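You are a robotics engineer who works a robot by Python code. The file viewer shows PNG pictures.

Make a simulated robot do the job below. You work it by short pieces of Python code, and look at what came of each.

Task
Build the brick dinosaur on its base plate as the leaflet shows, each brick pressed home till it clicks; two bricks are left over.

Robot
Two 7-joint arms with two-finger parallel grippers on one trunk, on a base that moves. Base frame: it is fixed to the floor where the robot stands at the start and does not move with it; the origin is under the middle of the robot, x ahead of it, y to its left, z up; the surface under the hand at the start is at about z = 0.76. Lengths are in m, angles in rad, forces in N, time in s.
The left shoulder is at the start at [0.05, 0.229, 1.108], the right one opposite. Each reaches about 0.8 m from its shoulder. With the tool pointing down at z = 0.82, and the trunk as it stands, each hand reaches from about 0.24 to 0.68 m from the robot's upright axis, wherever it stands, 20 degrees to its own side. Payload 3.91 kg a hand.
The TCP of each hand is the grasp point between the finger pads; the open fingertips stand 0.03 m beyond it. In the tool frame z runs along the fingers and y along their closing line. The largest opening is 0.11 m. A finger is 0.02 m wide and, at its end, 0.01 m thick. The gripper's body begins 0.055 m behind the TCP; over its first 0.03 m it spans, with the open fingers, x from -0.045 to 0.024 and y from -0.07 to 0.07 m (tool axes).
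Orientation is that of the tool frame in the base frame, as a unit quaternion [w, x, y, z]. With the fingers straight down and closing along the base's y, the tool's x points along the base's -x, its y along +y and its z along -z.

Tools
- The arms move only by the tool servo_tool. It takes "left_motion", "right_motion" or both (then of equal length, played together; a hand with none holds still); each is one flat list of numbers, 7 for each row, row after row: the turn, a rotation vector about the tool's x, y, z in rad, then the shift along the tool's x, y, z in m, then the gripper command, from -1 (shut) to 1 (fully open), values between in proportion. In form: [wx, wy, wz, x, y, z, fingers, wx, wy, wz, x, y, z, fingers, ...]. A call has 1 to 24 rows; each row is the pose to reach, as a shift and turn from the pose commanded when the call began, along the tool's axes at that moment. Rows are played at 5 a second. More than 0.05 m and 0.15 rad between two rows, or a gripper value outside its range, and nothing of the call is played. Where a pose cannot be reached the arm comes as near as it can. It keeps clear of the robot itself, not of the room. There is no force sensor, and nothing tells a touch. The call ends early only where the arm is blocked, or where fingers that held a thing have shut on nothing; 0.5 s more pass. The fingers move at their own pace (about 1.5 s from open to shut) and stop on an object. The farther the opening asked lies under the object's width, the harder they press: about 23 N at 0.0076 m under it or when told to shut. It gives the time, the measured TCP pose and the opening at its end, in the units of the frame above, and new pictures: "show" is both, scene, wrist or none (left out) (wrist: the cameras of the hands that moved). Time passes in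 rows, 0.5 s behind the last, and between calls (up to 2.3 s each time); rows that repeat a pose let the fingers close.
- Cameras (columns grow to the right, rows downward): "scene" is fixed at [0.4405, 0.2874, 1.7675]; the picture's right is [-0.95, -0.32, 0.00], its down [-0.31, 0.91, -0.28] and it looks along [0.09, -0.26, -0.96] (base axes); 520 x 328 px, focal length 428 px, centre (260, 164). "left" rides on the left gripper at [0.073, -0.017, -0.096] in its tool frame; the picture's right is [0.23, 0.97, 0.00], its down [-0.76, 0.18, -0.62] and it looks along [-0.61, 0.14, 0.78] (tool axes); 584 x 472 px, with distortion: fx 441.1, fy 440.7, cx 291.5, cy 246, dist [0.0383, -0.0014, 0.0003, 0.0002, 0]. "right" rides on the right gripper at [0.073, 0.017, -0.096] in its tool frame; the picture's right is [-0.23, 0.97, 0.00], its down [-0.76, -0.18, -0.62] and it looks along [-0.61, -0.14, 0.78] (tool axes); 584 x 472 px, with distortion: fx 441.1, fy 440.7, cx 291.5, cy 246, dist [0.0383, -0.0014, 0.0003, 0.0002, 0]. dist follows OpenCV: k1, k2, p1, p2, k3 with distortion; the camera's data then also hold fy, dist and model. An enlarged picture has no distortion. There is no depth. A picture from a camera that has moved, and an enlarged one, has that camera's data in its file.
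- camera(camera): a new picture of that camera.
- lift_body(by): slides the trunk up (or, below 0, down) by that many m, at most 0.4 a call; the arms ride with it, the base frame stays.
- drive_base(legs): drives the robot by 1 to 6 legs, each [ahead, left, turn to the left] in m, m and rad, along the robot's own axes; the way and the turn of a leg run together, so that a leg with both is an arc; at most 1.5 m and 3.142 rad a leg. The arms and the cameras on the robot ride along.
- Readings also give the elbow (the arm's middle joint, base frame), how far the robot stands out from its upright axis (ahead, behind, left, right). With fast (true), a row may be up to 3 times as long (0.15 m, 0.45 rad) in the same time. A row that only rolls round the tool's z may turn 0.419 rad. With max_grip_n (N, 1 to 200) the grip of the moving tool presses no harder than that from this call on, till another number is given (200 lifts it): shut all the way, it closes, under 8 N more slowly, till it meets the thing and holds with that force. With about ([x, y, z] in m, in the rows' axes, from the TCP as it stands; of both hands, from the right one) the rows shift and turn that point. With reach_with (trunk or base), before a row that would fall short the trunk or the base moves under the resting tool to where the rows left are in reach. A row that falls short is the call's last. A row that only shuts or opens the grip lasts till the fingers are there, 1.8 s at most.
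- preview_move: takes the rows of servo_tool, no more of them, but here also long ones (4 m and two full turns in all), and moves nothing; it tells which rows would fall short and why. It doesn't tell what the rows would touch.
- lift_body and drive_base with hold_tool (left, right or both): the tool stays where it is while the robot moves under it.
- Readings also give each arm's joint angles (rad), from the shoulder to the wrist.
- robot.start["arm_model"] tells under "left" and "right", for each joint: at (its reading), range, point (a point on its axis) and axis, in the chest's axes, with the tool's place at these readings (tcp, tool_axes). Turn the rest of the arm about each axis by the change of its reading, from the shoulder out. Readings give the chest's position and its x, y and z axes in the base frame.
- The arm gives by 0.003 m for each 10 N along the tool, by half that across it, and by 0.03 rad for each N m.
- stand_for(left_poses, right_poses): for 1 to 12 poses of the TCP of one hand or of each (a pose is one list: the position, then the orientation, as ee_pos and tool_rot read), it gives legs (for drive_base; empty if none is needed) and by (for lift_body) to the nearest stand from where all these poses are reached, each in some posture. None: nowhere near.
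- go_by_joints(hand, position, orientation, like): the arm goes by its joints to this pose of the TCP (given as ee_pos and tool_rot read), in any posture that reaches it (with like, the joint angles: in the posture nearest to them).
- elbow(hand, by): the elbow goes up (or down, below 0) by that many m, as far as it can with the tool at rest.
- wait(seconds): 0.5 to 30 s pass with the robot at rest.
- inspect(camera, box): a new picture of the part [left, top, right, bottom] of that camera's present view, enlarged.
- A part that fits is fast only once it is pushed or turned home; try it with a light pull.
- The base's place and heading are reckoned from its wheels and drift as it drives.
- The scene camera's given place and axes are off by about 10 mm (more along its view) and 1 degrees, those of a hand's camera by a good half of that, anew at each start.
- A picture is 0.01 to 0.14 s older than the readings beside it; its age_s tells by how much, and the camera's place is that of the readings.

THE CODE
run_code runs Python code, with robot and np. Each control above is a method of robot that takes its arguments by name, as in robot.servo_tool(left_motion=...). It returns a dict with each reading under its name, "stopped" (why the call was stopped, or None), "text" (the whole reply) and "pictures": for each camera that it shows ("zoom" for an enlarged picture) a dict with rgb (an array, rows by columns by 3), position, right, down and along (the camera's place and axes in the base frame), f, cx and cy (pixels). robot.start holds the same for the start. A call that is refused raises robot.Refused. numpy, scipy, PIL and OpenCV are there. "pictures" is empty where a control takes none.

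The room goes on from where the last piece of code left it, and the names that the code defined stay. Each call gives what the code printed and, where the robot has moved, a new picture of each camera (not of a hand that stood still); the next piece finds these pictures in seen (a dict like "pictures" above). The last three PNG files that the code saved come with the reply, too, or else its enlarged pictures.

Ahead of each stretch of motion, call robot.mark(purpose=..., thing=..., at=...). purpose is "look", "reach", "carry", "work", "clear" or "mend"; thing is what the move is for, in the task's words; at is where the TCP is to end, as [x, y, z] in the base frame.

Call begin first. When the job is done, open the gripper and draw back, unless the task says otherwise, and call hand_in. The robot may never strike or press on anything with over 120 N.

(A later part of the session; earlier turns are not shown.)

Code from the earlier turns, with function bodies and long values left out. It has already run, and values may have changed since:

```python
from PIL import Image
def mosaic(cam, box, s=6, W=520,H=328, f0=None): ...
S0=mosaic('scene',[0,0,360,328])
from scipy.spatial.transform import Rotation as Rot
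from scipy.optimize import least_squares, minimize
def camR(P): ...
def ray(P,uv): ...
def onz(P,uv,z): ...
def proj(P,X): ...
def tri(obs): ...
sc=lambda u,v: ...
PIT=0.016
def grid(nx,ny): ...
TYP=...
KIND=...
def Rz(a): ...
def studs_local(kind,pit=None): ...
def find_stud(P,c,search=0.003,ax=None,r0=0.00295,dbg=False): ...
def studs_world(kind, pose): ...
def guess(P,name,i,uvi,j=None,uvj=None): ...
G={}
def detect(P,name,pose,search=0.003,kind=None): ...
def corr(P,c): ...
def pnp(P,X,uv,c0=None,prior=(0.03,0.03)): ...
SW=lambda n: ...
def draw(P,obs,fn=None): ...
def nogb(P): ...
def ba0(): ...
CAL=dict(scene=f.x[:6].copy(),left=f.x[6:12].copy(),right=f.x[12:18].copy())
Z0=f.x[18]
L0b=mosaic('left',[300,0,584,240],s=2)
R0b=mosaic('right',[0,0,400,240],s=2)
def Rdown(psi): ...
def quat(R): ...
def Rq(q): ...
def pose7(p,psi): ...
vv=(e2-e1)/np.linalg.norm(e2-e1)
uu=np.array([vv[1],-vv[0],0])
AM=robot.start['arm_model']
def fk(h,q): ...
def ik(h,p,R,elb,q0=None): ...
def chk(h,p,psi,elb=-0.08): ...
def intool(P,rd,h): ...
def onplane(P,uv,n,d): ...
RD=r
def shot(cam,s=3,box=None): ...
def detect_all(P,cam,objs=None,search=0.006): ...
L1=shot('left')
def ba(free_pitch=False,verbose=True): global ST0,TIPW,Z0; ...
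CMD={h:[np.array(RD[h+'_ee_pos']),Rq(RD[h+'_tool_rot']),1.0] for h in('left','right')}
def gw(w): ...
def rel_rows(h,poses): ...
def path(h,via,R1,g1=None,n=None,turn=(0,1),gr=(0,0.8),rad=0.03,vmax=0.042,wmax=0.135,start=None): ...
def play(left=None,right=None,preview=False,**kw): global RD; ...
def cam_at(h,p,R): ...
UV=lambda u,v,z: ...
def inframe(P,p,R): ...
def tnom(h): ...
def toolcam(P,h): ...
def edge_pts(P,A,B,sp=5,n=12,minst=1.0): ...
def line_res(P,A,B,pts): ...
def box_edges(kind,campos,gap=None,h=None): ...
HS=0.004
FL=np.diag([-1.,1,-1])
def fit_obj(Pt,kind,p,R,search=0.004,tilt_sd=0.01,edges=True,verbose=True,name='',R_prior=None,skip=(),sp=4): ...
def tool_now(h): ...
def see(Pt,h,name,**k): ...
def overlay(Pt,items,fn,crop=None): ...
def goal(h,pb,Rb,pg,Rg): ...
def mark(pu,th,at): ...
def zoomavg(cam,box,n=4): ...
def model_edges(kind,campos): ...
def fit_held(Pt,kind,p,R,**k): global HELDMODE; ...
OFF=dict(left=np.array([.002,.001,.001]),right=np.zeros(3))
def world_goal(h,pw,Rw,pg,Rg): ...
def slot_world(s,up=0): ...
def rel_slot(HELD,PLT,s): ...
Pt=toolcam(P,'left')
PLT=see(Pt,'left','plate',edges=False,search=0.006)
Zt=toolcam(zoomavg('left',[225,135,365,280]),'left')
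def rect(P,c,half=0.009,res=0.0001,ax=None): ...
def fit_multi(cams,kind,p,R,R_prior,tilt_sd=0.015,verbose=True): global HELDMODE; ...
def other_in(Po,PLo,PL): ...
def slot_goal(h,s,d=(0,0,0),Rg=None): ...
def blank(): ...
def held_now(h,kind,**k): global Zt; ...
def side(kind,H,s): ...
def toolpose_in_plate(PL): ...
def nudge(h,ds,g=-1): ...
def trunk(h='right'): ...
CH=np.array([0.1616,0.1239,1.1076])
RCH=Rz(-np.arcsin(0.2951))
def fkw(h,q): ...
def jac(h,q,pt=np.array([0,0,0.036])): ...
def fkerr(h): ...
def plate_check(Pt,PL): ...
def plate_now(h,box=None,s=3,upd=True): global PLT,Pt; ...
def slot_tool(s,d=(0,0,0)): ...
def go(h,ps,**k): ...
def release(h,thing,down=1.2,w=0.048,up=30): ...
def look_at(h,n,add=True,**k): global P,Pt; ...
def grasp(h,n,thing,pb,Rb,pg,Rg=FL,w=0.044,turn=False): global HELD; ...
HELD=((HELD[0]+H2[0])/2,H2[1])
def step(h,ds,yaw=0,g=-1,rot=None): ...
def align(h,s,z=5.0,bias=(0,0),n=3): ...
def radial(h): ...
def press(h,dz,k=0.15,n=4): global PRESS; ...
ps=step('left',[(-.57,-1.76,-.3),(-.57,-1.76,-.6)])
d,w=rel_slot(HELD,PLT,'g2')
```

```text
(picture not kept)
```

```python
ps=step('left',[(.62,1.75,0),(.62,1.75,-.3)])
go('left',ps); plate_now('left'); d,w=rel_slot(HELD,PLT,'g2')
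if np.linalg.norm(d[:2])<0.0008:
    mark('work','green 2x2 brick (front leg)',CMD['left'][0]-[0,0,d[2]])
    press('left',d[2]*1e3+12,n=5); plate_now('left'); H=held_now('left','b22'); rel_slot(H,PLT,'g2'); side('b22',H,'g2')
else: blank()
```

```text
left t 36.8 rows 2 pos [0.5765, -0.053, 0.8115] read-cmd mm [ 0.9 -0.9  1. ] mrad [-4.  3. -2.] w 0.0304 q [1.449, 0.082, -1.758, 1.393, -1.656, 1.351, -1.819] chest z 1.1091
   joints-cmd (plate axes) mm [-1.06 -0.11  1.61] mrad [-5.6  0.3 -2.9]
plate base studs 23 res px 0.18 1.31 edges [] p mm [-46.56  -0.69  49.26] rot mrad [0.2 2.  0.2] sd [0.02 0.01 0.02 0.42 0.26 0.13] r 2.962
   plate edges hit (-y,+y,near,far) [28, 20, 30, 0] world [ 0.6205 -0.0679  0.7622] -17.78
>> brick - place (plate axes) mm [0.13 0.66 4.36] mrad [-5.  -1.   0.4]
left t 38.0 rows 5 pos [0.5756, -0.0532, 0.8074] read-cmd mm [ 1.5 -3.1 13.2] mrad [-10.  -0.  -2.] w 0.0304 q [1.438, 0.08, -1.761, 1.384, -1.663, 1.34, -1.826] chest z 1.1092
   joints-cmd (plate axes) mm [ 1.66 -2.25 12.66] mrad [-10.7   0.4  -5. ]
plate base studs 19 res px 0.18 1.32 edges [] p mm [-46.61   0.16  44.87] rot mrad [-1.6 -1.6  1.3] sd [0.02 0.01 0.02 0.46 0.3  0.17] r 2.959
   plate edges hit (-y,+y,near,far) [27, 17, 30, 0] world [ 0.6201 -0.0676  0.7627] -17.71
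held b22 studs 3 res px 0.15 0.2 edges [1.5, -0.2, 0.1, -0.5] p mm [ 1.18  0.08 38.59] rot mrad [ 0.3  0.2 -0.8] sd [0.08 0.03 0.12 0.96 0.9  1.38] r 2.941
>> brick - place (plate axes) mm [ 0.19 -0.13 -0.21] mrad [-8.3 -2.1 -1.6]
plate base studs 23 res px 0.16 0.39 edges [] p mm [-192.6   176.35  218.71] rot mrad [ 1.6  1.3 -1.1] sd [0.07 0.03 0.07 0.52 0.35 0.18] r 2.94
  stud res mm [0.02 0.03 0.06] edge [0.15, -0.06, -0.01, -0.05]
  stud res mm [0.05 0.03 0.11] edge [-0.13, -0.09, -0.04]
multi p mm [ 1.27  0.02 38.44] rot [-1.  -0.8 -4.5]
>> brick - place (plate axes) mm [ 0.11 -0.19 -0.06] mrad [-9.1 -2.7 -2.6]
at 38 s; pictures: scene, left, t.png
```

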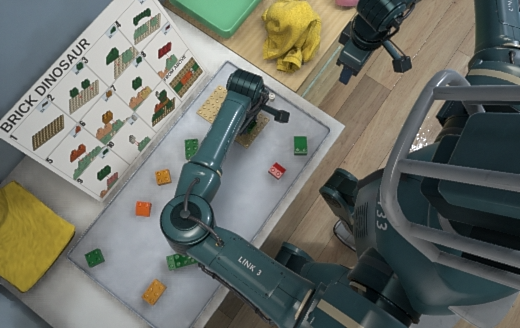

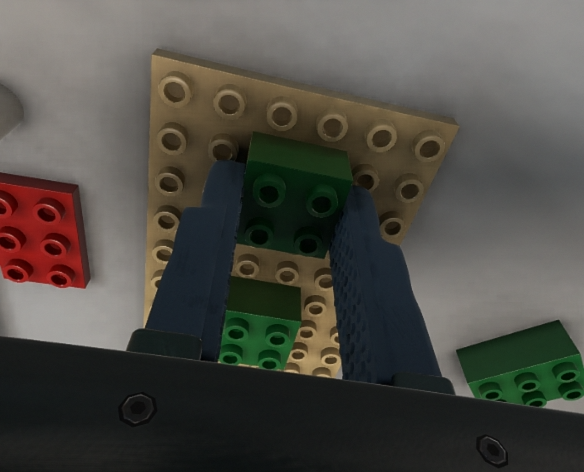

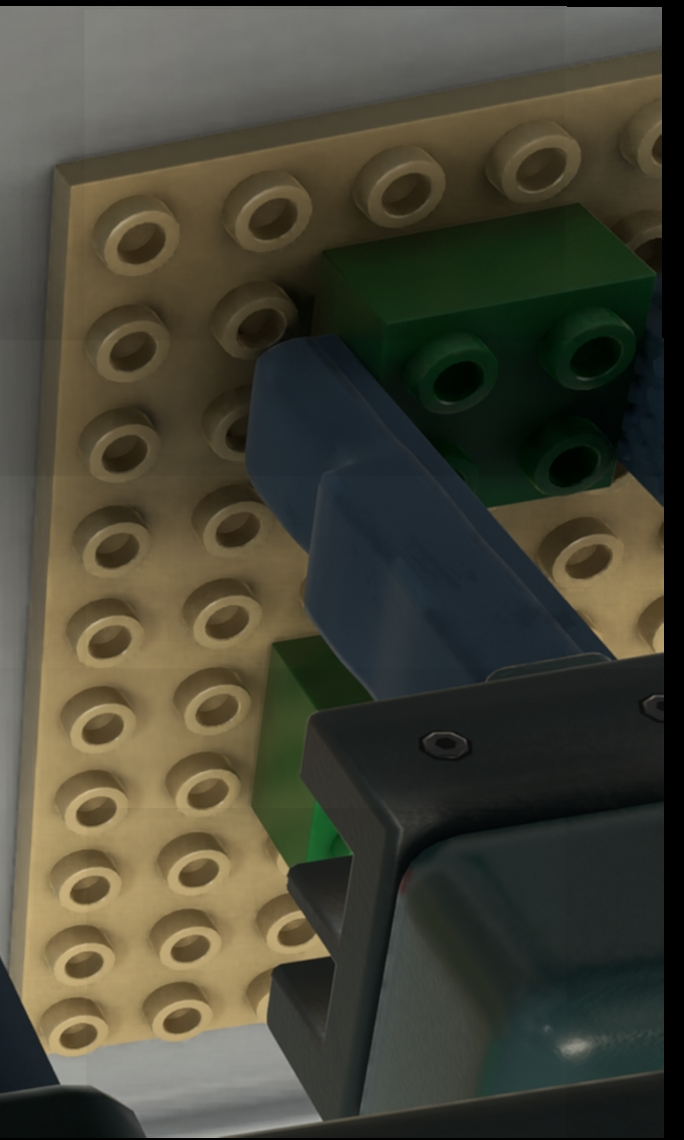

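```python
def pull(h,up):
    t=np.array([-PRESS[0],-PRESS[1],up]); return go(h,step(h,[t*a for a in(.42,.8,1)]))
pull('left',13.3); plate_now('left'); H=held_now('left','b22'); rel_slot(H,PLT,'g2'); side('b22',H,'g2');
```

```text
left t 38.9 rows 3 pos [0.576, -0.0519, 0.8077] read-cmd mm [0.4 0.2 0.2] mrad [-5.  5. -4.] w 0.0304 q [1.443, 0.082, -1.761, 1.386, -1.66, 1.347, -1.824] chest z 1.1081
   joints-cmd (plate axes) mm [0.07 0.98 0.23] mrad [-4.6  0.5 -2.3]
plate base studs 19 res px 0.22 1.34 edges [] p mm [-46.59   0.15  44.86] rot mrad [ 0.1  5.2 -1.6] sd [0.02 0.01 0.02 0.46 0.3  0.17] r 2.962
   plate edges hit (-y,+y,near,far) [27, 17, 30, 0] world [ 0.6202 -0.0662  0.7627] -17.84
held b22 studs 4 res px 0.35 0.98 edges [1.6, -0.9, 0.4, -0.4] p mm [ 1.23  0.02 38.38] rot mrad [ 0.3 -0.2 -5.3] sd [0.09 0.04 0.12 0.95 0.91 1.23] r 2.951
>> brick - place (plate axes) mm [ 0.17 -0.18 -0.02] mrad [-6.9 -2.8 -5.9]
plate base studs 23 res px 0.18 0.35 edges [] p mm [-192.25  177.6   217.84] rot mrad [3.1 2.9 0.1] sd [0.07 0.03 0.07 0.51 0.34 0.18] r 2.939
  stud res mm [0.02 0.04 0.09 0.05] edge [0.14, -0.08, -0.01, -0.04]
  stud res mm [0.06 0.05 0.12] edge [-0.15, -0.09, -0.07]
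multi p mm [ 1.31  0.02 38.34] rot [-0.2  0.6 -4.7]
>> brick - place (plate axes) mm [ 0.09 -0.19  0.01] mrad [-6.9 -1.7 -2.5]
at 39 s; pictures: scene, t.png
```

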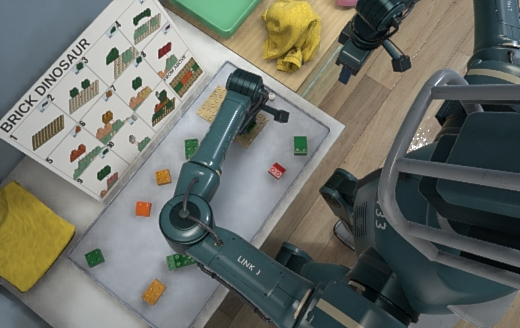

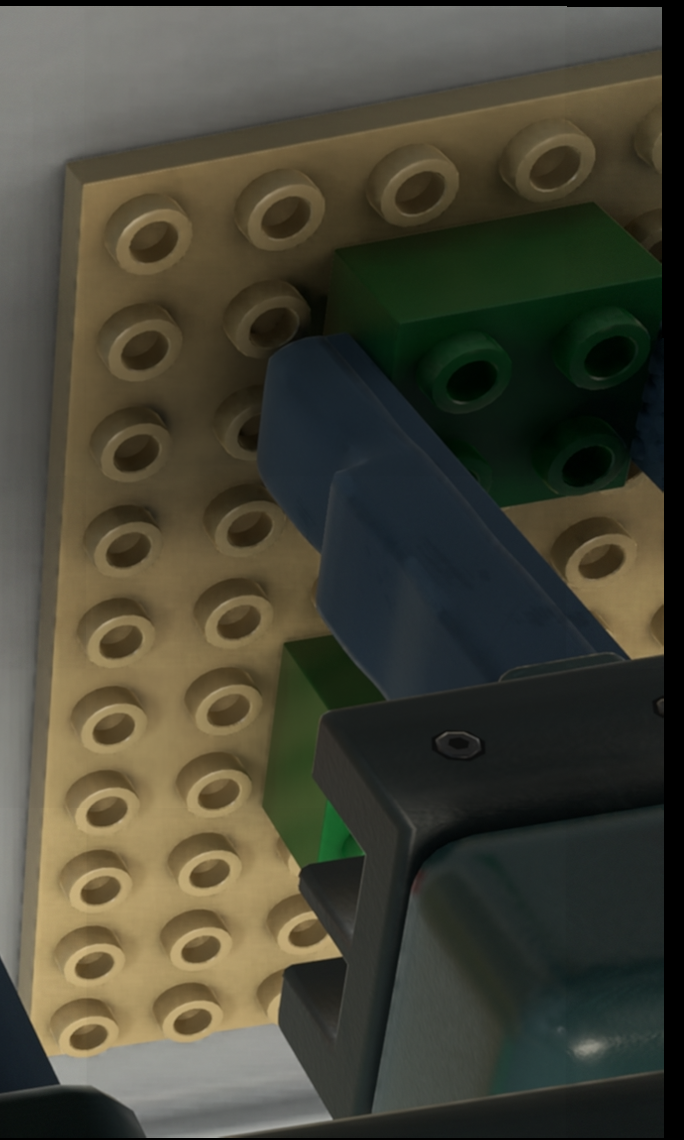

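```python
Lb=corr(L0b,CAL['left'])
for uv,z in[((1088-800,62),0),((1130-800,8),0),((1115-800,100),0.08),((1190-800,8),0.08)]:
    X=onz(Lb,uv,z); print(X,X@uu,X@vv)
L1c=corr(L1,CAL['left'])
for uv in[(1290,1130),(1350,1000),(1165,930),(1290,700)]: X=onz(L1c,uv,0.76); print(X@uu,X@vv)
for uv in[sc(0,1590),sc(300,1830)]: X=onz(corr(S0,CAL['scene']),uv,0.76); print('table left edge',X@uu,X@vv)
for q in([1.461,1.063,-1.801,1.735,-1.677,1.253,-2.087],[1.46,1.2,-1.8,2.08,-1.7,1.25,-1.38]):
    e=fkw('left',np.array(q))[2]; print('elbow',e@uu,e@vv,e[2])
Image.fromarray(L1['rgb'][::2,::2]).save('t.png')
```

```text
[ 0.5923  0.6008 -0.    ] 0.3907607783824766 0.7477039275776332
[0.5258 0.6239 0.    ] 0.3204197426214829 0.750367960088986
[0.6115 0.6207 0.08  ] 0.4033044662951552 0.7724180734405037
[0.5032 0.6584 0.08  ] 0.28870017006827664 0.7767164901565519
1.0835073125573111 0.6883648471169294
0.9763539209413162 0.6725547225660075
0.9485713204542342 0.5655872406859641
0.8098231525337096 0.5668764963704325
table left edge 0.8033683246466236 0.749203149224555
table left edge 0.6432248411784638 0.7478023970277295
elbow 0.33595040203578125 0.6555167812887931 1.084687342054156
elbow 0.2989496292370107 0.6760825131948935 1.088663992778904
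at 39 s; pictures: t.png
```

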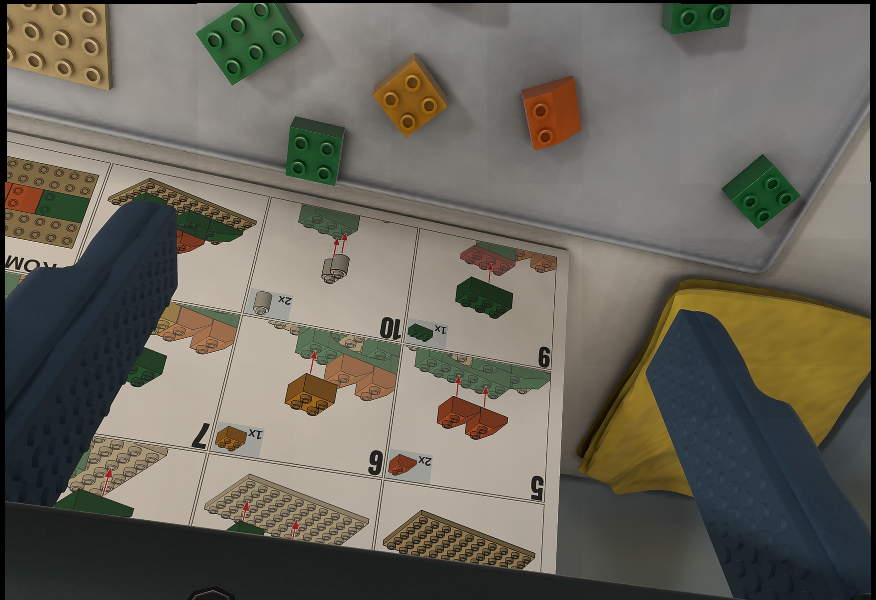

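```python
def ikw(h,p,R,ez,q0): return ik(h,RCH.T@(p-CH),RCH.T@R,ez-CH[2],np.array(q0))
g=G['arch']; pA=g[:3]+[0,0,0.105]; RA=Rdown(g[3])
q0,_=ikw('left',CMD['left'][0]+[0,0,.06],CMD['left'][1],1.10,RD['left_joint angles'])
qA,e=ikw('left',pA,RA,1.21,[1.9,1.0,-2.2,2.05,-1.4,1.1,-1.38]); print(q0,qA,e,RD['left_elbow'])
for t in np.linspace(0,1,7):
    p,R,e=fkw('left',q0+(qA-q0)*t); print(round(p@uu,3),round(p@vv,3),p[2].round(3),'tilt',np.degrees(np.arccos(-R[2,2])).round(1),'elbow',round(e@uu,3),round(e@vv,3),e[2].round(3))
```

```text
[ 1.5554  0.095  -1.7112  1.4354 -1.5671  1.4282 -1.8063] [ 2.2828  0.9961 -2.6239  2.1335 -1.4606  1.0281 -1.3559] 1.2378986724570495e-13 [0.5737, 0.2419, 1.0649]
code51:7: RuntimeWarning: invalid value encountered in arccos
  p,R,e=fkw('left',q0+(qA-q0)*t); print(round(p@uu,3),round(p@vv,3),p[2].round(3),'tilt',np.degrees(np.arccos(-R[2,2])).round(1),'elbow',round(e@uu,3),round(e@vv,3),e[2].round(3))
0.566 0.118 0.867 tilt nan elbow 0.479 0.403 1.1
0.589 0.192 0.869 tilt 5.9 elbow 0.473 0.45 1.134
0.597 0.268 0.874 tilt 9.6 elbow 0.457 0.496 1.165
0.59 0.338 0.878 tilt 11.0 elbow 0.43 0.541 1.19
0.567 0.397 0.878 tilt 9.8 elbow 0.396 0.581 1.207
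0.531 0.438 0.875 tilt 6.2 elbow 0.357 0.618 1.214
0.489 0.457 0.867 tilt nan elbow 0.315 0.649 1.21
at 39 s; pictures: none, as the robot has not moved
```

```python
qA,e=ikw('left',pA,RA,0.965,[0.8,1.0,-1.0,2.05,-1.8,1.6,-1.38]); print(q0,qA,e)
for t in np.linspace(0,1,7):
    p,R,e=fkw('left',q0+(qA-q0)*t); print(round(p@uu,3),round(p@vv,3),p[2].round(3),'tilt',np.degrees(np.arccos(min(1,-R[2,2]))).round(1),'elbow',round(e@uu,3),round(e@vv,3),e[2].round(3))
for ez in (1.0,0.97,0.94,0.91):
    q,e=ikw('left',g[:3]+[0,0,0.04],RA,ez,qA); e=fkw('left',q)[2]; print(q.round(2),round(e@uu,3),round(e@vv,3),e[2].round(3))
```

```text
[ 1.5554  0.095  -1.7112  1.4354 -1.5671  1.4282 -1.8063] [ 0.5439  0.9947 -0.5163  2.1333 -1.943   1.9067 -1.4683] 3.026204287159828e-10
0.566 0.118 0.867 tilt 0.0 elbow 0.479 0.403 1.1
0.55 0.146 0.864 tilt 8.0 elbow 0.47 0.45 1.053
0.543 0.189 0.862 tilt 13.2 elbow 0.447 0.495 1.011
0.539 0.245 0.859 tilt 15.0 elbow 0.412 0.539 0.979
0.53 0.313 0.855 tilt 13.4 elbow 0.369 0.58 0.959
0.513 0.386 0.856 tilt 8.3 elbow 0.322 0.617 0.954
0.489 0.457 0.867 tilt 0.0 elbow 0.276 0.649 0.965
[ 0.69  1.12 -0.93  2.07 -1.96  1.57 -1.43] 0.273 0.667 1.0
[ 0.51  1.05 -0.71  2.07 -2.03  1.67 -1.48] 0.264 0.656 0.97
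[ 0.39  0.95 -0.53  2.07 -2.11  1.78 -1.54] 0.257 0.641 0.94
[ 0.3   0.84 -0.38  2.07 -2.2   1.89 -1.61] 0.25 0.62 0.91
at 39 s; pictures: none, as the robot has not moved
```

```python
Rb0=corr(R0b,CAL['right'])
for z in(0.0,0.15,0.3): X=onz(Rb0,(570,12),z); print(z,X@uu,X@vv)
release('left','green 2x2 brick (front leg)',down=0.6,up=40)
plate_now('left'); PL_before=PLT; 
for s in('g1','g2'): rel_slot(fit_obj(Pt,'b22',*slot_tool(s),tilt_sd=0.01,search=0.002),PLT,s)
old=np.array(RD['robot x, y, heading'])
mark('reach','green arch',CMD['left'][0]-0.055*vv)
RD=robot.drive_base(legs=[[0,-0.055,0]]); print(RD['text'])
new=np.array(RD['robot x, y, heading']); dR=Rz(new[2]-old[2])
mv=lambda p: dR@(p-np.r_[old[:2],0])+np.r_[new[:2],0]
for h in CMD: CMD[h][0]=mv(CMD[h][0]); CMD[h][1]=dR@CMD[h][1]; print(h,(np.array(RD[h+'_ee_pos'])-CMD[h][0])*1e3,Rot.from_matrix(Rq(RD[h+'_tool_rot'])@CMD[h][1].T).as_rotvec()*1e3)
CH=mv(CH); RCH=dR@RCH; fkerr('left'); fkerr('right')
L3=shot('left');R3=shot('right')
for c,P_ in(('left',L3),('right',R3)): detect_all(P_,c,search=0.007)
blank()
```

```text
0.0 0.5393152161279814 -0.03828369823248283
0.15 0.5124585008961722 -0.03944383084657081
0.3 0.485601785664363 -0.04060396346065885
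left t 40.6 rows 5 pos [0.577, -0.0518, 0.8466] read-cmd mm [ 1.4  0.6 -0.9] mrad [-5.  5. -2.] w 0.0478 q [1.504, 0.094, -1.716, 1.422, -1.611, 1.407, -1.813] chest z 1.1084
   joints-cmd (plate axes) mm [-0.27  0.28 -1.15] mrad [-5.2  2.6 -1.2]
plate base studs 39 res px 0.12 0.98 edges [] p mm [-46.99   0.99  84.4 ] rot mrad [-2.4  2.4  1.9] sd [0.02 0.01 0.03 0.38 0.26 0.11] r 2.967
   plate edges hit (-y,+y,near,far) [18, 24, 30, 27] world [ 0.6217 -0.0655  0.7621] -17.69
 b22 studs 4 res px 0.06 0.1 edges [0.1, -0.2, -0.2, -0.0, -0.1, 0.3] p mm [-63.26   0.95  78.28] rot mrad [-0.1  0.6  0.1] sd [0.19 0.07 0.18 2.76 2.46 1.79] r 2.941
>> brick - place (plate axes) mm [ 0.28  0.01 -0.3 ] mrad [-0.1  0.6  0.1]
 b22 studs 4 res px 0.05 0.06 edges [-0.2, 1.6, -0.2, -0.3, 0.1, 0.3] p mm [ 0.94  0.97 78.12] rot mrad [-2.5  0.9 -0.7] sd [0.1  0.08 0.15 3.43 2.19 1.4 ] r 2.937
>> brick - place (plate axes) mm [ 0.07 -0.06 -0.1 ] mrad [-2.5  0.9 -0.7]
t: 43.8
left_ee_pos: [0.567, -0.0861, 0.8457]
left_tool_rot: [-0.002, 0.154, 0.988, -0.003]
left_width: 0.0478
left_joint angles: [1.504, 0.094, -1.717, 1.421, -1.611, 1.407, -1.815]
left_elbow: [0.5692, 0.2125, 1.0827]
right_ee_pos: [0.3751, -0.2133, 0.9808]
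right_tool_rot: [-0.001, 0.149, 0.989, 0.001]
right_width: 0.0524
right_joint angles: [1.482, 1.117, -1.21, 2.395, -1.386, 1.791, -1.852]
right_elbow: [0.1988, -0.4477, 1.1017]
trunk travel left (down, up): [-0.329, 0.174]
robot x, y, heading: [0.1541, 0.0916, -0.296]
stands out: [0.493, 0.295, 0.297, 0.562]
chest position: [0.1535, 0.0904, 1.1082]
chest axes: [[0.9553, -0.2956, 0.0], [0.2956, 0.9553, 0.0], [0.0, 0.0, 1.0]]
stopped in leg 1: the robot was blocked (the scanner: something stands in the base's way); the commanded pose is now the measured one
left [-0.4112 -4.3849 -1.7734] [-5.3289  4.8839 -9.7202]
right [-1.6187 -2.6463  0.8   ] [ 0.292   1.9782 -5.998 ]
   joints-cmd (plate axes) mm [-0.01  0.62 -1.67] mrad [-4.2  2.5 -2.3]
   joints-cmd (plate axes) mm [-0.52  0.61  0.2 ] mrad [-3.1  2.4  1.4]
left studs 49 kept 35 rms 0.58 pose corr [-0.0014  0.0006  0.0026 -0.0009 -0.0007  0.0001] dropped [('plate', 21, np.float64(67.6)), ('plate', 38, np.float64(32.2)), ('plate', 40, np.float64(46.9)), ('plate', 44, np.float64(31.5)), ('plate', 45, np.float64(40.6)), ('g32', 0, np.float64(3.9)), ('g32', 1, np.float64(4.2)), ('g32', 2, np.float64(4.0)), ('g32', 3, np.float64(4.3)), ('red', 0, np.float64(4.0)), ('red', 1, np.float64(4.3)), ('red', 2, np.float64(4.0))]
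right studs 21 kept 21 rms 0.58 pose corr [-0.0101 -0.0022  0.0009  0.0034 -0.0049  0.0016] dropped []
at 44 s; pictures: scene, right, left, t.png
```

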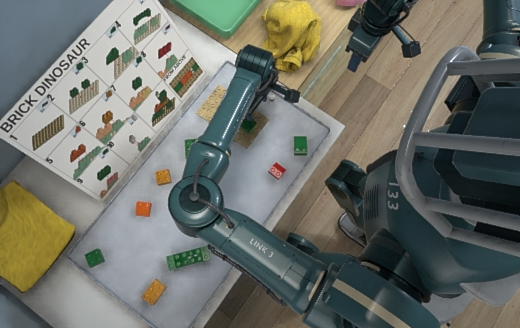

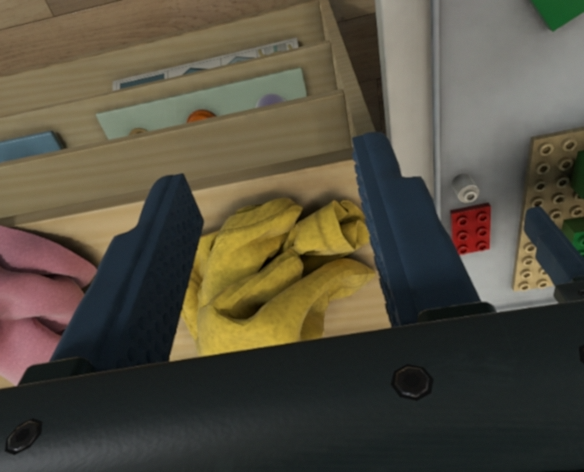

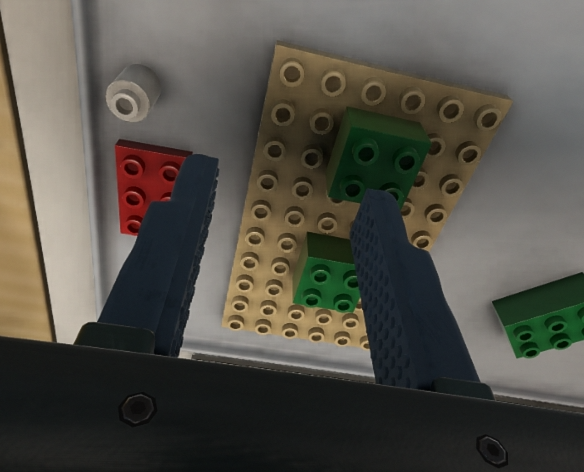

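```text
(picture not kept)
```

```python
def vis_tool(P,h,objs):
    Pt=toolcam(P,h); pt,Rt=tool_now(h); Q=corr(P,CAL[h]); o=[]
    for n in objs: o+=detect(Q,n,G[n],0.006)
    X=np.array([studs_world(KIND[a[0]],G[a[0]])[a[1]] for a in o]); uv=np.array([a[2] for a in o])
    def fun(x): R=Rot.from_rotvec(x[3:]).as_matrix()@Rt; return np.r_[(proj(Pt,(X-pt-x[:3])@R)-uv).ravel()/0.4,x[3:]/0.002]
    f=least_squares(fun,np.zeros(6),x_scale=0.001,loss='soft_l1'); print(h,len(o),'vision-reading',(f.x*1e3).round(2),np.abs(f.fun).max().round(1))
    return pt+f.x[:3],Rot.from_rotvec(f.x[3:]).as_matrix()@Rt
CH=np.array([0.1525,0.0904,1.1076]); RCH=Rz(-np.arcsin(0.2956))
for h,P_ in(('left',L3),('right',R3)):
    p,R=vis_tool(P_,h,['red','w2','g32','gs']); CMD[h][0]=p; CMD[h][1]=R; OFF[h]=np.zeros(3); fkerr(h)
plate_now('left')
Sx=mosaic('scene',[260,60,460,328],s=3); Image.fromarray(Sx['rgb']).save('t.png')
```

```text
left 9 vision-reading [-0.49  1.25  0.83  2.01 -0.28  0.74] 1.0
   joints-cmd (plate axes) mm [ 0.26 -0.61 -0.73] mrad [ 0.5 -0.7  0.2]
right 7 vision-reading [-0.53  1.48 -0.14  0.07 -0.09  0.24] 0.2
   joints-cmd (plate axes) mm [ 0.38 -1.17 -0.46] mrad [-2.8  0.5  0.7]
plate base studs 36 res px 0.15 1.23 edges [] p mm [-46.17  35.42  84.03] rot mrad [-2.3  2.2 -0.6] sd [0.02 0.01 0.02 0.37 0.25 0.12] r 2.959
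   plate edges hit (-y,+y,near,far) [30, 19, 30, 27] world [ 0.6213 -0.0669  0.7613] -17.77
at 44 s; pictures: t.png
```

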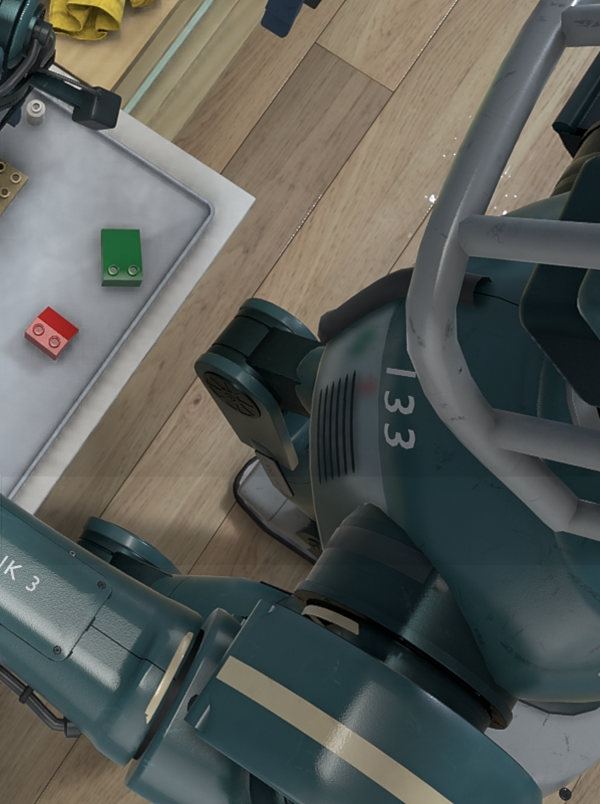

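```python
FLr=FL@Rz(np.pi)
g=G['arch']; pL,RL=world_goal('left',g[:3],Rz(g[3]),[0,0,0.072],FL); p0=CMD['left'][0]
pl=path('left',[(p0+pL)/2+[0,0,0.03],pL+[0,0,0.015],pL],RL,gw(0.052),rad=0.2)
g=G['gs']; pR,RR=world_goal('right',g[:3],Rz(g[3]),[0,0,0.072],FLr)
pr=path('right',[pR+[0,0,0.05],pR],RR,gw(0.052),rad=0.1,n=len(pl))
play(pl,pr,preview=True)
mark('reach','green 3x2 slope (tail)',pR-[0,0,0.0325]); play(pl,pr); fkerr('left'); fkerr('right')
e=np.array(RD['left_elbow']); print('elbow v',e@vv,RD['stands out'])
pb,Rb=look_at('right','gs',add=False)
```

```text
14 rows; every row is in reach
left t 47.0 rows 14 pos [0.6013, 0.2943, 0.8333] read-cmd mm [ 0.2  0.1 -0.7] mrad [-1. -4.  0.] w 0.0507 q [1.51, 1.302, -1.796, 2.084, -1.731, 1.332, -1.463] chest z 1.1075
right t 47.0 rows 14 pos [0.4404, -0.0457, 0.833] read-cmd mm [ 2.9 -0.9 -1. ] mrad [-3.  2. -4.] w 0.0524 q [1.241, 0.445, -1.55, 2.119, -1.887, 1.627, -0.517] chest z 1.1075
   joints-cmd (plate axes) mm [-0.79  0.24 -0.91] mrad [ 2.1 -2.8 -2.7]
   joints-cmd (plate axes) mm [ 2.04 -0.07 -0.7 ] mrad [-6.   0.6 -2.8]
elbow v 0.6522843569242441 [0.426, 0.295, 0.588, 0.398]
gs s32 studs 2 res px 0.03 0.05 edges [-0.0, 0.2, -0.9] p mm [-0.04 -2.53 72.74] rot mrad [-1.3 -0.4 -6. ] sd [0.09 0.06 0.25 1.91 2.13 1.75] r 2.944
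at 47 s; pictures: scene, right, left, t.png
```

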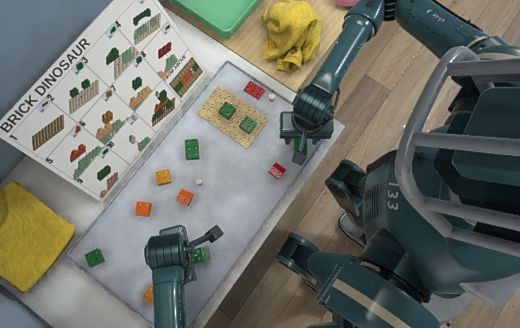

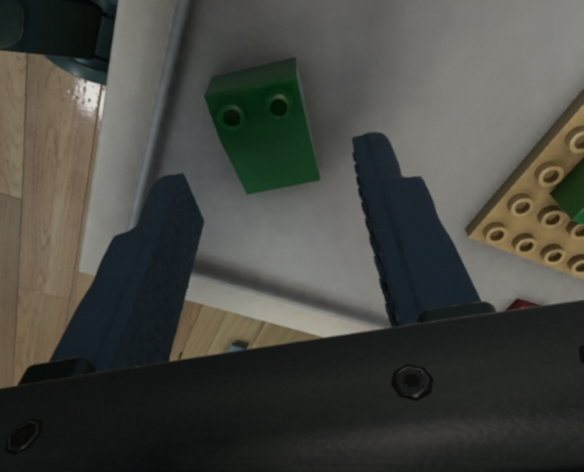

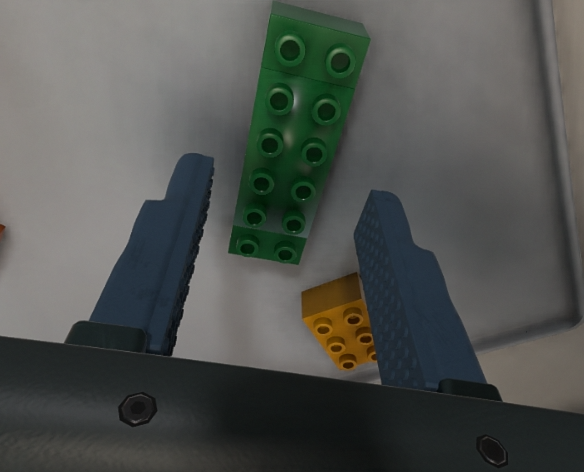

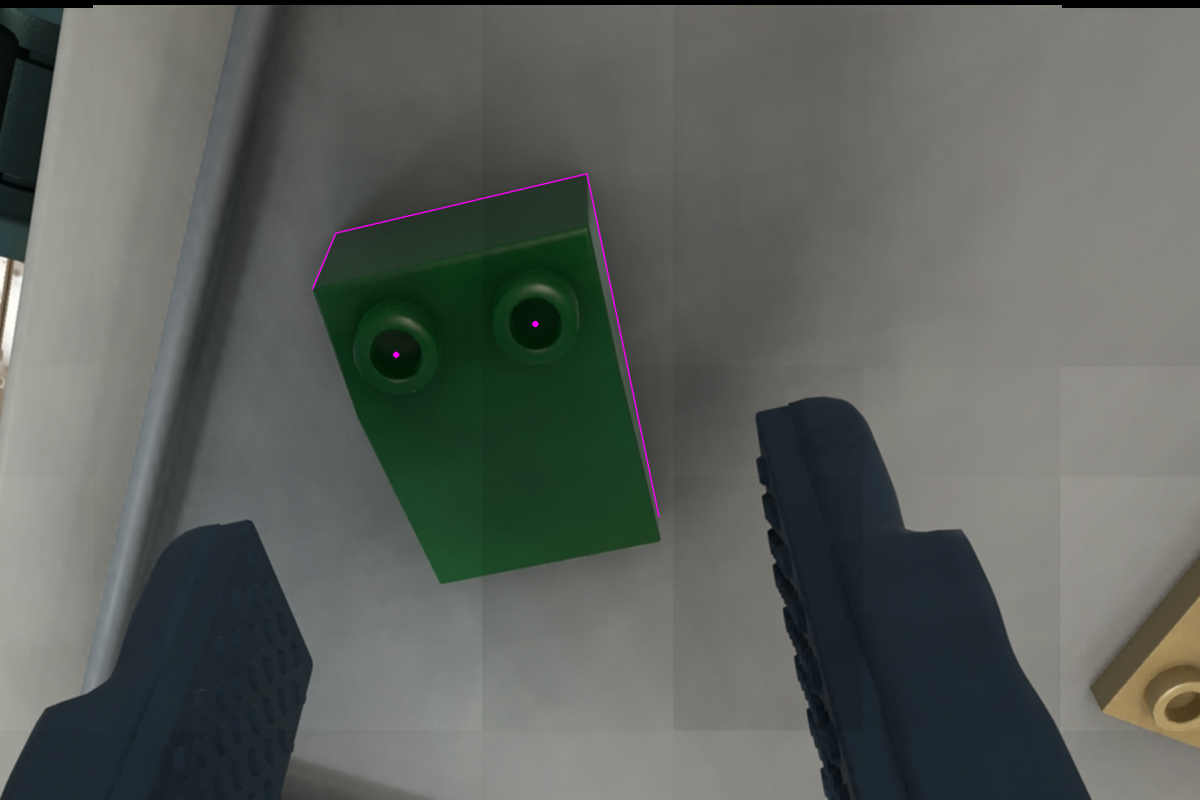

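```python
Qb=inframe(Pt,pb,Rb)
for uv in[(741,583),(961,541)]: print(onplane(Qb,uv,np.array([1,0,0]),-0.02375)*1e3)
A,B=np.array([-0.02375,-.0157,.004]),np.array([-0.02375,.0157,.004]); q=edge_pts(Qb,A,B,sp=12); LIP=float(np.median([onplane(Qb,uv,np.array([1,0,0]),-0.02375)[2] for uv in q])); print('lip',LIP)
_me=model_edges
def model_edges(kind,campos):
    E=_me(kind,campos)
    if kind in('s22','s32') and campos[0]>0.03:
        a=TYP[kind][2][0]*PIT/2-0.00025; E.append((np.array([-a,-.0157,LIP]),np.array([-a,.0157,LIP])))
    return E
def held_now(h,kind,**k):
    global Zt
    p,R=HELD; nx,ny=TYP[kind][2]; C=np.array([[sx*nx*.008,sy*ny*.008,z] for sx in(-1,1) for sy in(-1,1) for z in(0,TYP[kind][1]+HS)])@R.T+p
    uv=proj(toolcam(dict(f=441.1,cx=291.5,cy=246),h),C); box=[int(a) for a in np.r_[np.maximum(uv.min(0)-14,0),uv.max(0)+14]]
    Zt=toolcam(zoomavg(h,box,3),h); return fit_held(Zt,kind,*HELD,**{'tilt_sd':0.001,**k})
grasp('right','gs','green 3x2 slope (tail)',pb+[0,0.0012,0],Rb,[0,0,0.0395],FLr)
```

```text
[-23.75    15.6938   6.6007]
[-23.75   -15.7313   6.898 ]
lip 0.00677089273997826
right t 48.9 rows 5 pos [0.4373, -0.0482, 0.8] read-cmd mm [ 1.  -2.9 -0.8] mrad [-5.  4. -4.] w 0.0306 q [1.187, 0.454, -1.606, 2.089, -1.969, 1.573, -0.538] chest z 1.1075
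   joints-cmd (plate axes) mm [ 1.84 -1.87 -0.58] mrad [-6.5  1.5 -2.7]
held s32 studs 2 res px 0.05 0.06 edges [0.3, -1.5, 0.2] p mm [ 1.09 -0.35 38.98] rot mrad [-0.3 -1.3 -4.4] sd [0.1  0.09 0.19 1.98 1.38 2.41] r 2.937
at 49 s; pictures: scene, right, t2.png
```

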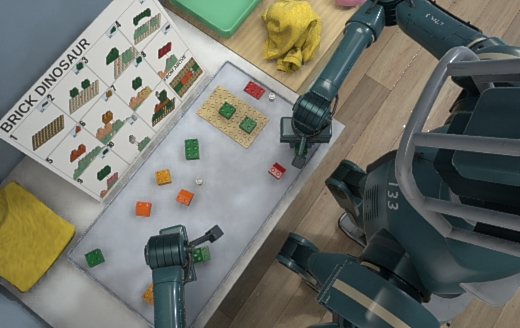

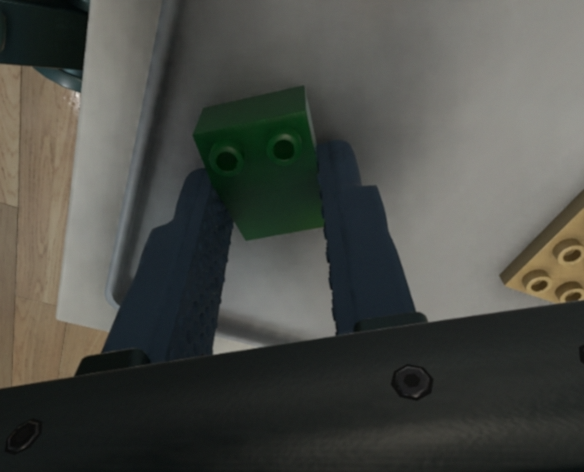

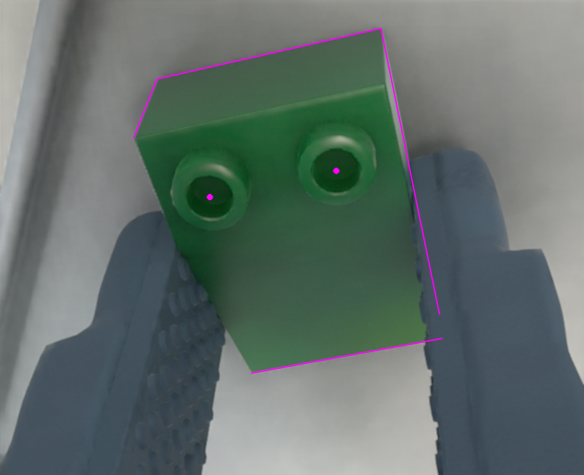

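```python
def carry(h,s,thing,Rg,off,up,lift,rad=0.03,turn=(0.12,0.8),n=None,via=None,preview=False):
    pw,Rw=slot_world(s,up); pw=pw+Rz(G['plate'][3])@np.r_[off,0]
    p,R=world_goal(h,pw,Rw,HELD[0],Rg); p0=CMD[h][0]
    top=Z0+HELD[0][2]+lift
    via=via or [np.r_[p0[:2],max(p0[2]+0.05,top-0.02)],np.r_[p[:2],top]]
    ps=path(h,list(via)+[p+[0,0,.002]],R,rad=rad,turn=turn,n=n)+[(p+[0,0,.0008],R,-1),(p,R,-1)]
    if preview: return play(**{h:ps},preview=True),ps
    mark('carry',thing,p-[0,0,up]-Rz(G['plate'][3])@np.r_[off,0]); go(h,ps)
carry('right','gs','green 3x2 slope (tail)',FLr,[0.006,0],0.012,0.07,rad=0.03)
plate_now('right'); H=held_now('right','s32',edges=False); rel_slot(HELD,PLT,'gs'); rel_slot(H,PLT,'gs')
for s in('g1','g2'):
    o=fit_obj(Pt,'b22',*slot_tool(s),tilt_sd=0.002,search=0.002,edges=False)
    if o: rel_slot(o,PLT,s)
overlay(Pt,[('s32',*HELD,(255,0,255)),('base',*PLT,(0,0,255))],'t.png')
```

```text
right t 52.3 rows 15 pos [0.6821, -0.0863, 0.818] read-cmd mm [ 0.8 -0.8 -1.4] mrad [ 1.  4. -1.] w 0.0306 q [1.365, 0.066, -1.545, 0.941, -1.742, 1.463, -2.248] chest z 1.1075
   joints-cmd (plate axes) mm [ 0.81 -0.48 -1.49] mrad [-0.9  3.8 -2. ]
plate base studs 12 res px 0.48 1.05 edges [] p mm [64.03  0.13 57.02] rot mrad [-0.5  3.4  1.3] sd [0.02 0.01 0.06 0.94 1.15 0.3 ] r 3.016
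   plate edges hit (-y,+y,near,far) [6, 3, 0, 6] world [ 0.621  -0.0665  0.7612] -17.69
held s32 studs 2 res px 0.0 0.0 edges [] p mm [ 1.22 -0.33 38.79] rot mrad [-0.  -0.  -0.3] sd [0.12 0.07 0.24 1.   1.   2.4 ] r 2.959
>> brick - place (plate axes) mm [ 6.94 -0.64 11.6 ] mrad [ 0.2  1.8 -6.9]
>> brick - place (plate axes) mm [ 6.82 -0.62 11.79] mrad [ 0.2  1.8 -7.2]
 b22 studs 2 res px 0.0 0.0 edges [] p mm [48.01  0.13 50.92] rot mrad [-0.  0.  1.] sd [0.07 0.06 0.19 2.   2.   1.52] r 3.055
>> brick - place (plate axes) mm [ 0.02 -0.04 -0.31] mrad [-0.  0.  1.]
 no studs
at 52 s; pictures: scene, right, t.png
```

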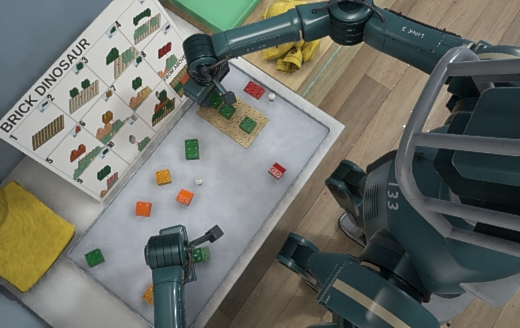

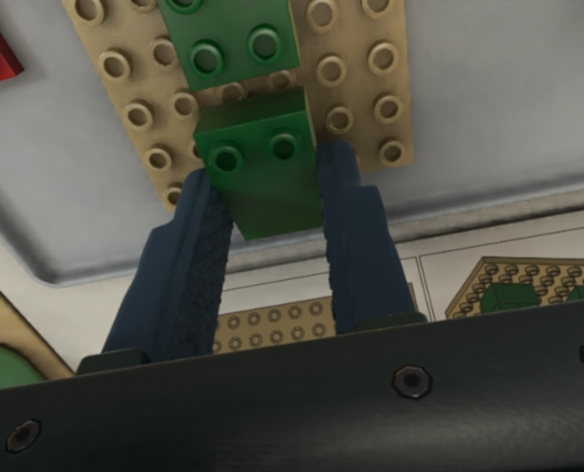

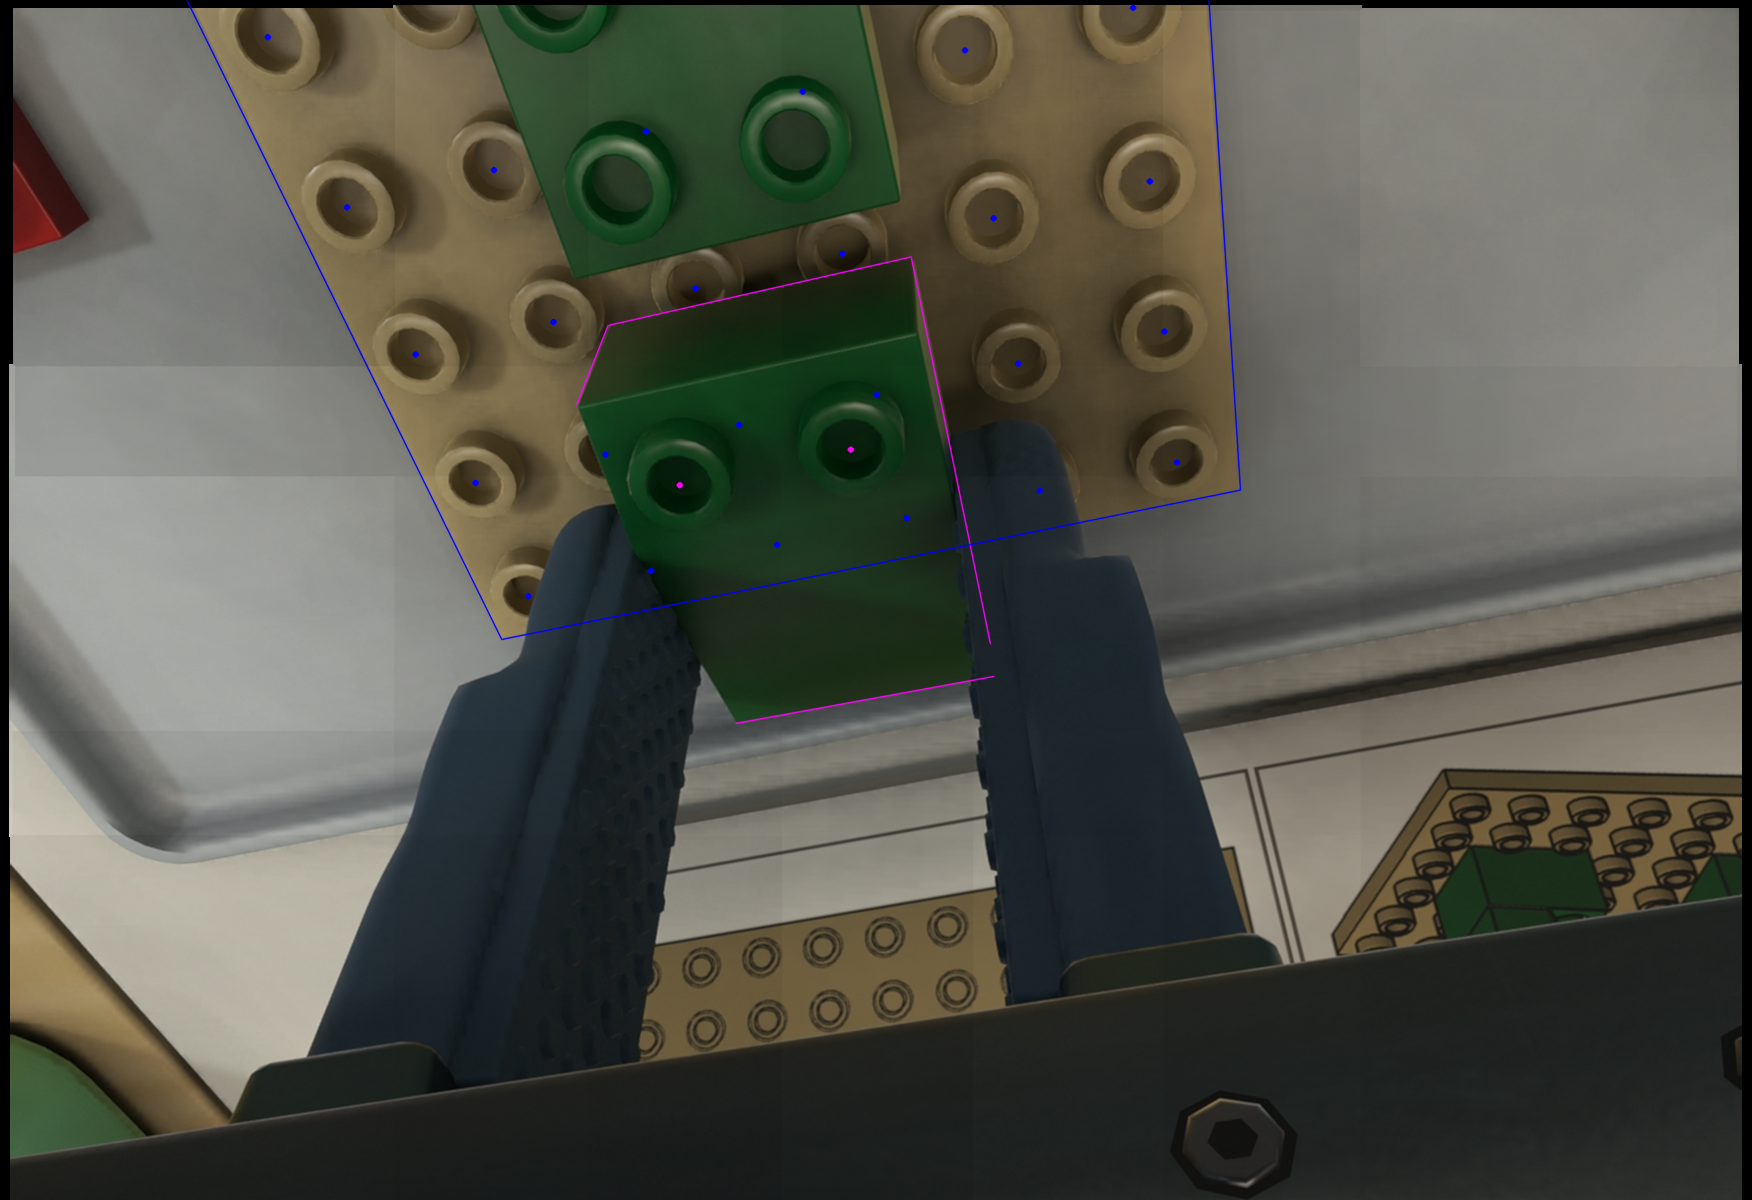

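```python
HELD=((HELD[0]+H[0])/2,HELD[1])
d,w=align('right','gs',z=5.2,bias=(-0.1,0),n=4); blank()
```

```text
>> brick - place (plate axes) mm [ 6.88 -0.63 11.7 ] mrad [ 0.2  1.8 -6.9]
right t 53.3 rows 4 pos [0.6746, -0.0845, 0.8136] read-cmd mm [-0.3 -1.8  0.7] mrad [0. 2. 0.] w 0.0306 q [1.356, 0.086, -1.552, 0.988, -1.749, 1.456, -2.227] chest z 1.1075
   joints-cmd (plate axes) mm [ 0.95 -1.86  0.16] mrad [-1.   2.4 -1.3]
plate base studs 13 res px 0.41 1.27 edges [] p mm [56.96  1.   51.57] rot mrad [-2.4 -0.2 -0.7] sd [0.01 0.01 0.04 0.8  0.87 0.27] r 3.009
   plate edges hit (-y,+y,near,far) [8, 4, 0, 2] world [ 0.6204 -0.0665  0.7621] -17.76
>> brick - place (plate axes) mm [-0.16 -0.97  6.16] mrad [2.4 3.4 2.7]
at 53 s; pictures: scene, right, t.png
```

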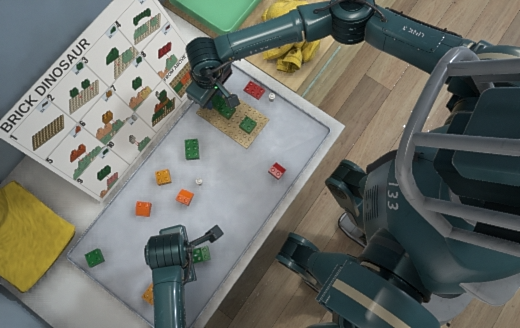

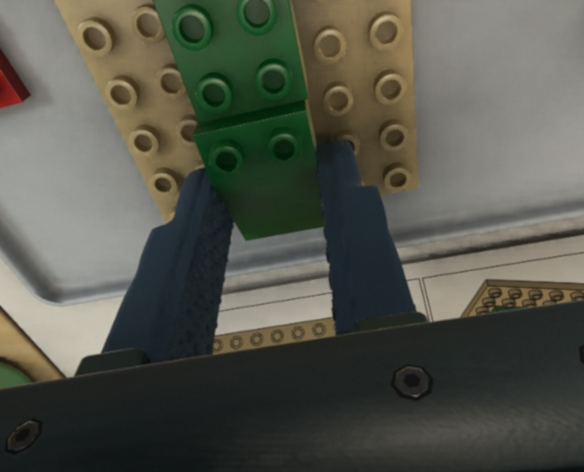

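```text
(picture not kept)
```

```python
go('right',step('right',[(-.2,.9,-.8),(-.2,.7,-1.5)])); plate_now('right'); d,w=rel_slot(HELD,PLT,'gs')
def seat(h,kind,s,ref=None,**k):
    plate_now(h); H=held_now(h,kind,**k); rel_slot(HELD,PLT,s)
    if H: rel_slot(H,PLT,s)
    Zs=dict(Zt); Zs['rgb']=np.clip((Zt['rgb']/255)**0.7*300,0,255).astype(np.uint8); overlay(Zs,[(kind,*HELD,(255,0,255))],'t.png'); return H
if np.linalg.norm(d[:2])<0.0008:
    mark('work','green 3x2 slope (tail)',CMD['right'][0]-[0,0,d[2]])
    press('right',d[2]*1e3+14,n=5); seat('right','s32','gs',edges=False)
else: blank()
```

```text
right t 53.9 rows 2 pos [0.6759, -0.0839, 0.811] read-cmd mm [ 1.  -1.9 -0.4] mrad [0. 2. 0.] w 0.0306 q [1.353, 0.082, -1.553, 0.986, -1.752, 1.452, -2.225] chest z 1.1075
   joints-cmd (plate axes) mm [ 0.64 -0.76 -0.01] mrad [-0.2  0.8 -0.8]
plate base studs 13 res px 0.44 1.49 edges [] p mm [56.89  0.49 49.21] rot mrad [-2.7  0.7  1.6] sd [0.01 0.01 0.04 0.79 0.87 0.28] r 3.007
   plate edges hit (-y,+y,near,far) [7, 4, 0, 4] world [ 0.6217 -0.0664  0.7619] -17.65
>> brick - place (plate axes) mm [-0.25 -0.58  3.85] mrad [2.8 2.6 0.7]
right t 55.3 rows 5 pos [0.6742, -0.0826, 0.8074] read-cmd mm [ 1.9 -0.2 13.9] mrad [-1. -8. -0.] w 0.0306 q [1.342, 0.082, -1.559, 0.984, -1.761, 1.436, -2.225] chest z 1.107
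   joints-cmd (plate axes) mm [ 2.95  0.21 10.22] mrad [ 0.9 -4.5 -0.2]
plate base studs 13 res px 0.5 1.11 edges [] p mm [57.4  -0.05 44.38] rot mrad [-4.3  0.   2.2] sd [0.01 0.01 0.04 0.74 0.81 0.27] r 3.006
   plate edges hit (-y,+y,near,far) [7, 4, 0, 5] world [ 0.6198 -0.0656  0.7626] -17.57
held s32 studs 2 res px 0.0 0.0 edges [] p mm [ 1.22 -0.19 38.45] rot mrad [ 0. -0.  2.] sd [0.12 0.07 0.24 1.   1.   2.39] r 2.945
>> brick - place (plate axes) mm [ 0.2  -0.13 -0.46] mrad [ 5.9 -6.6 -1.1]
>> brick - place (plate axes) mm [ 0.13  0.01 -0.02] mrad [ 5.9 -6.6  0.9]
at 55 s; pictures: scene, right, t.png
```

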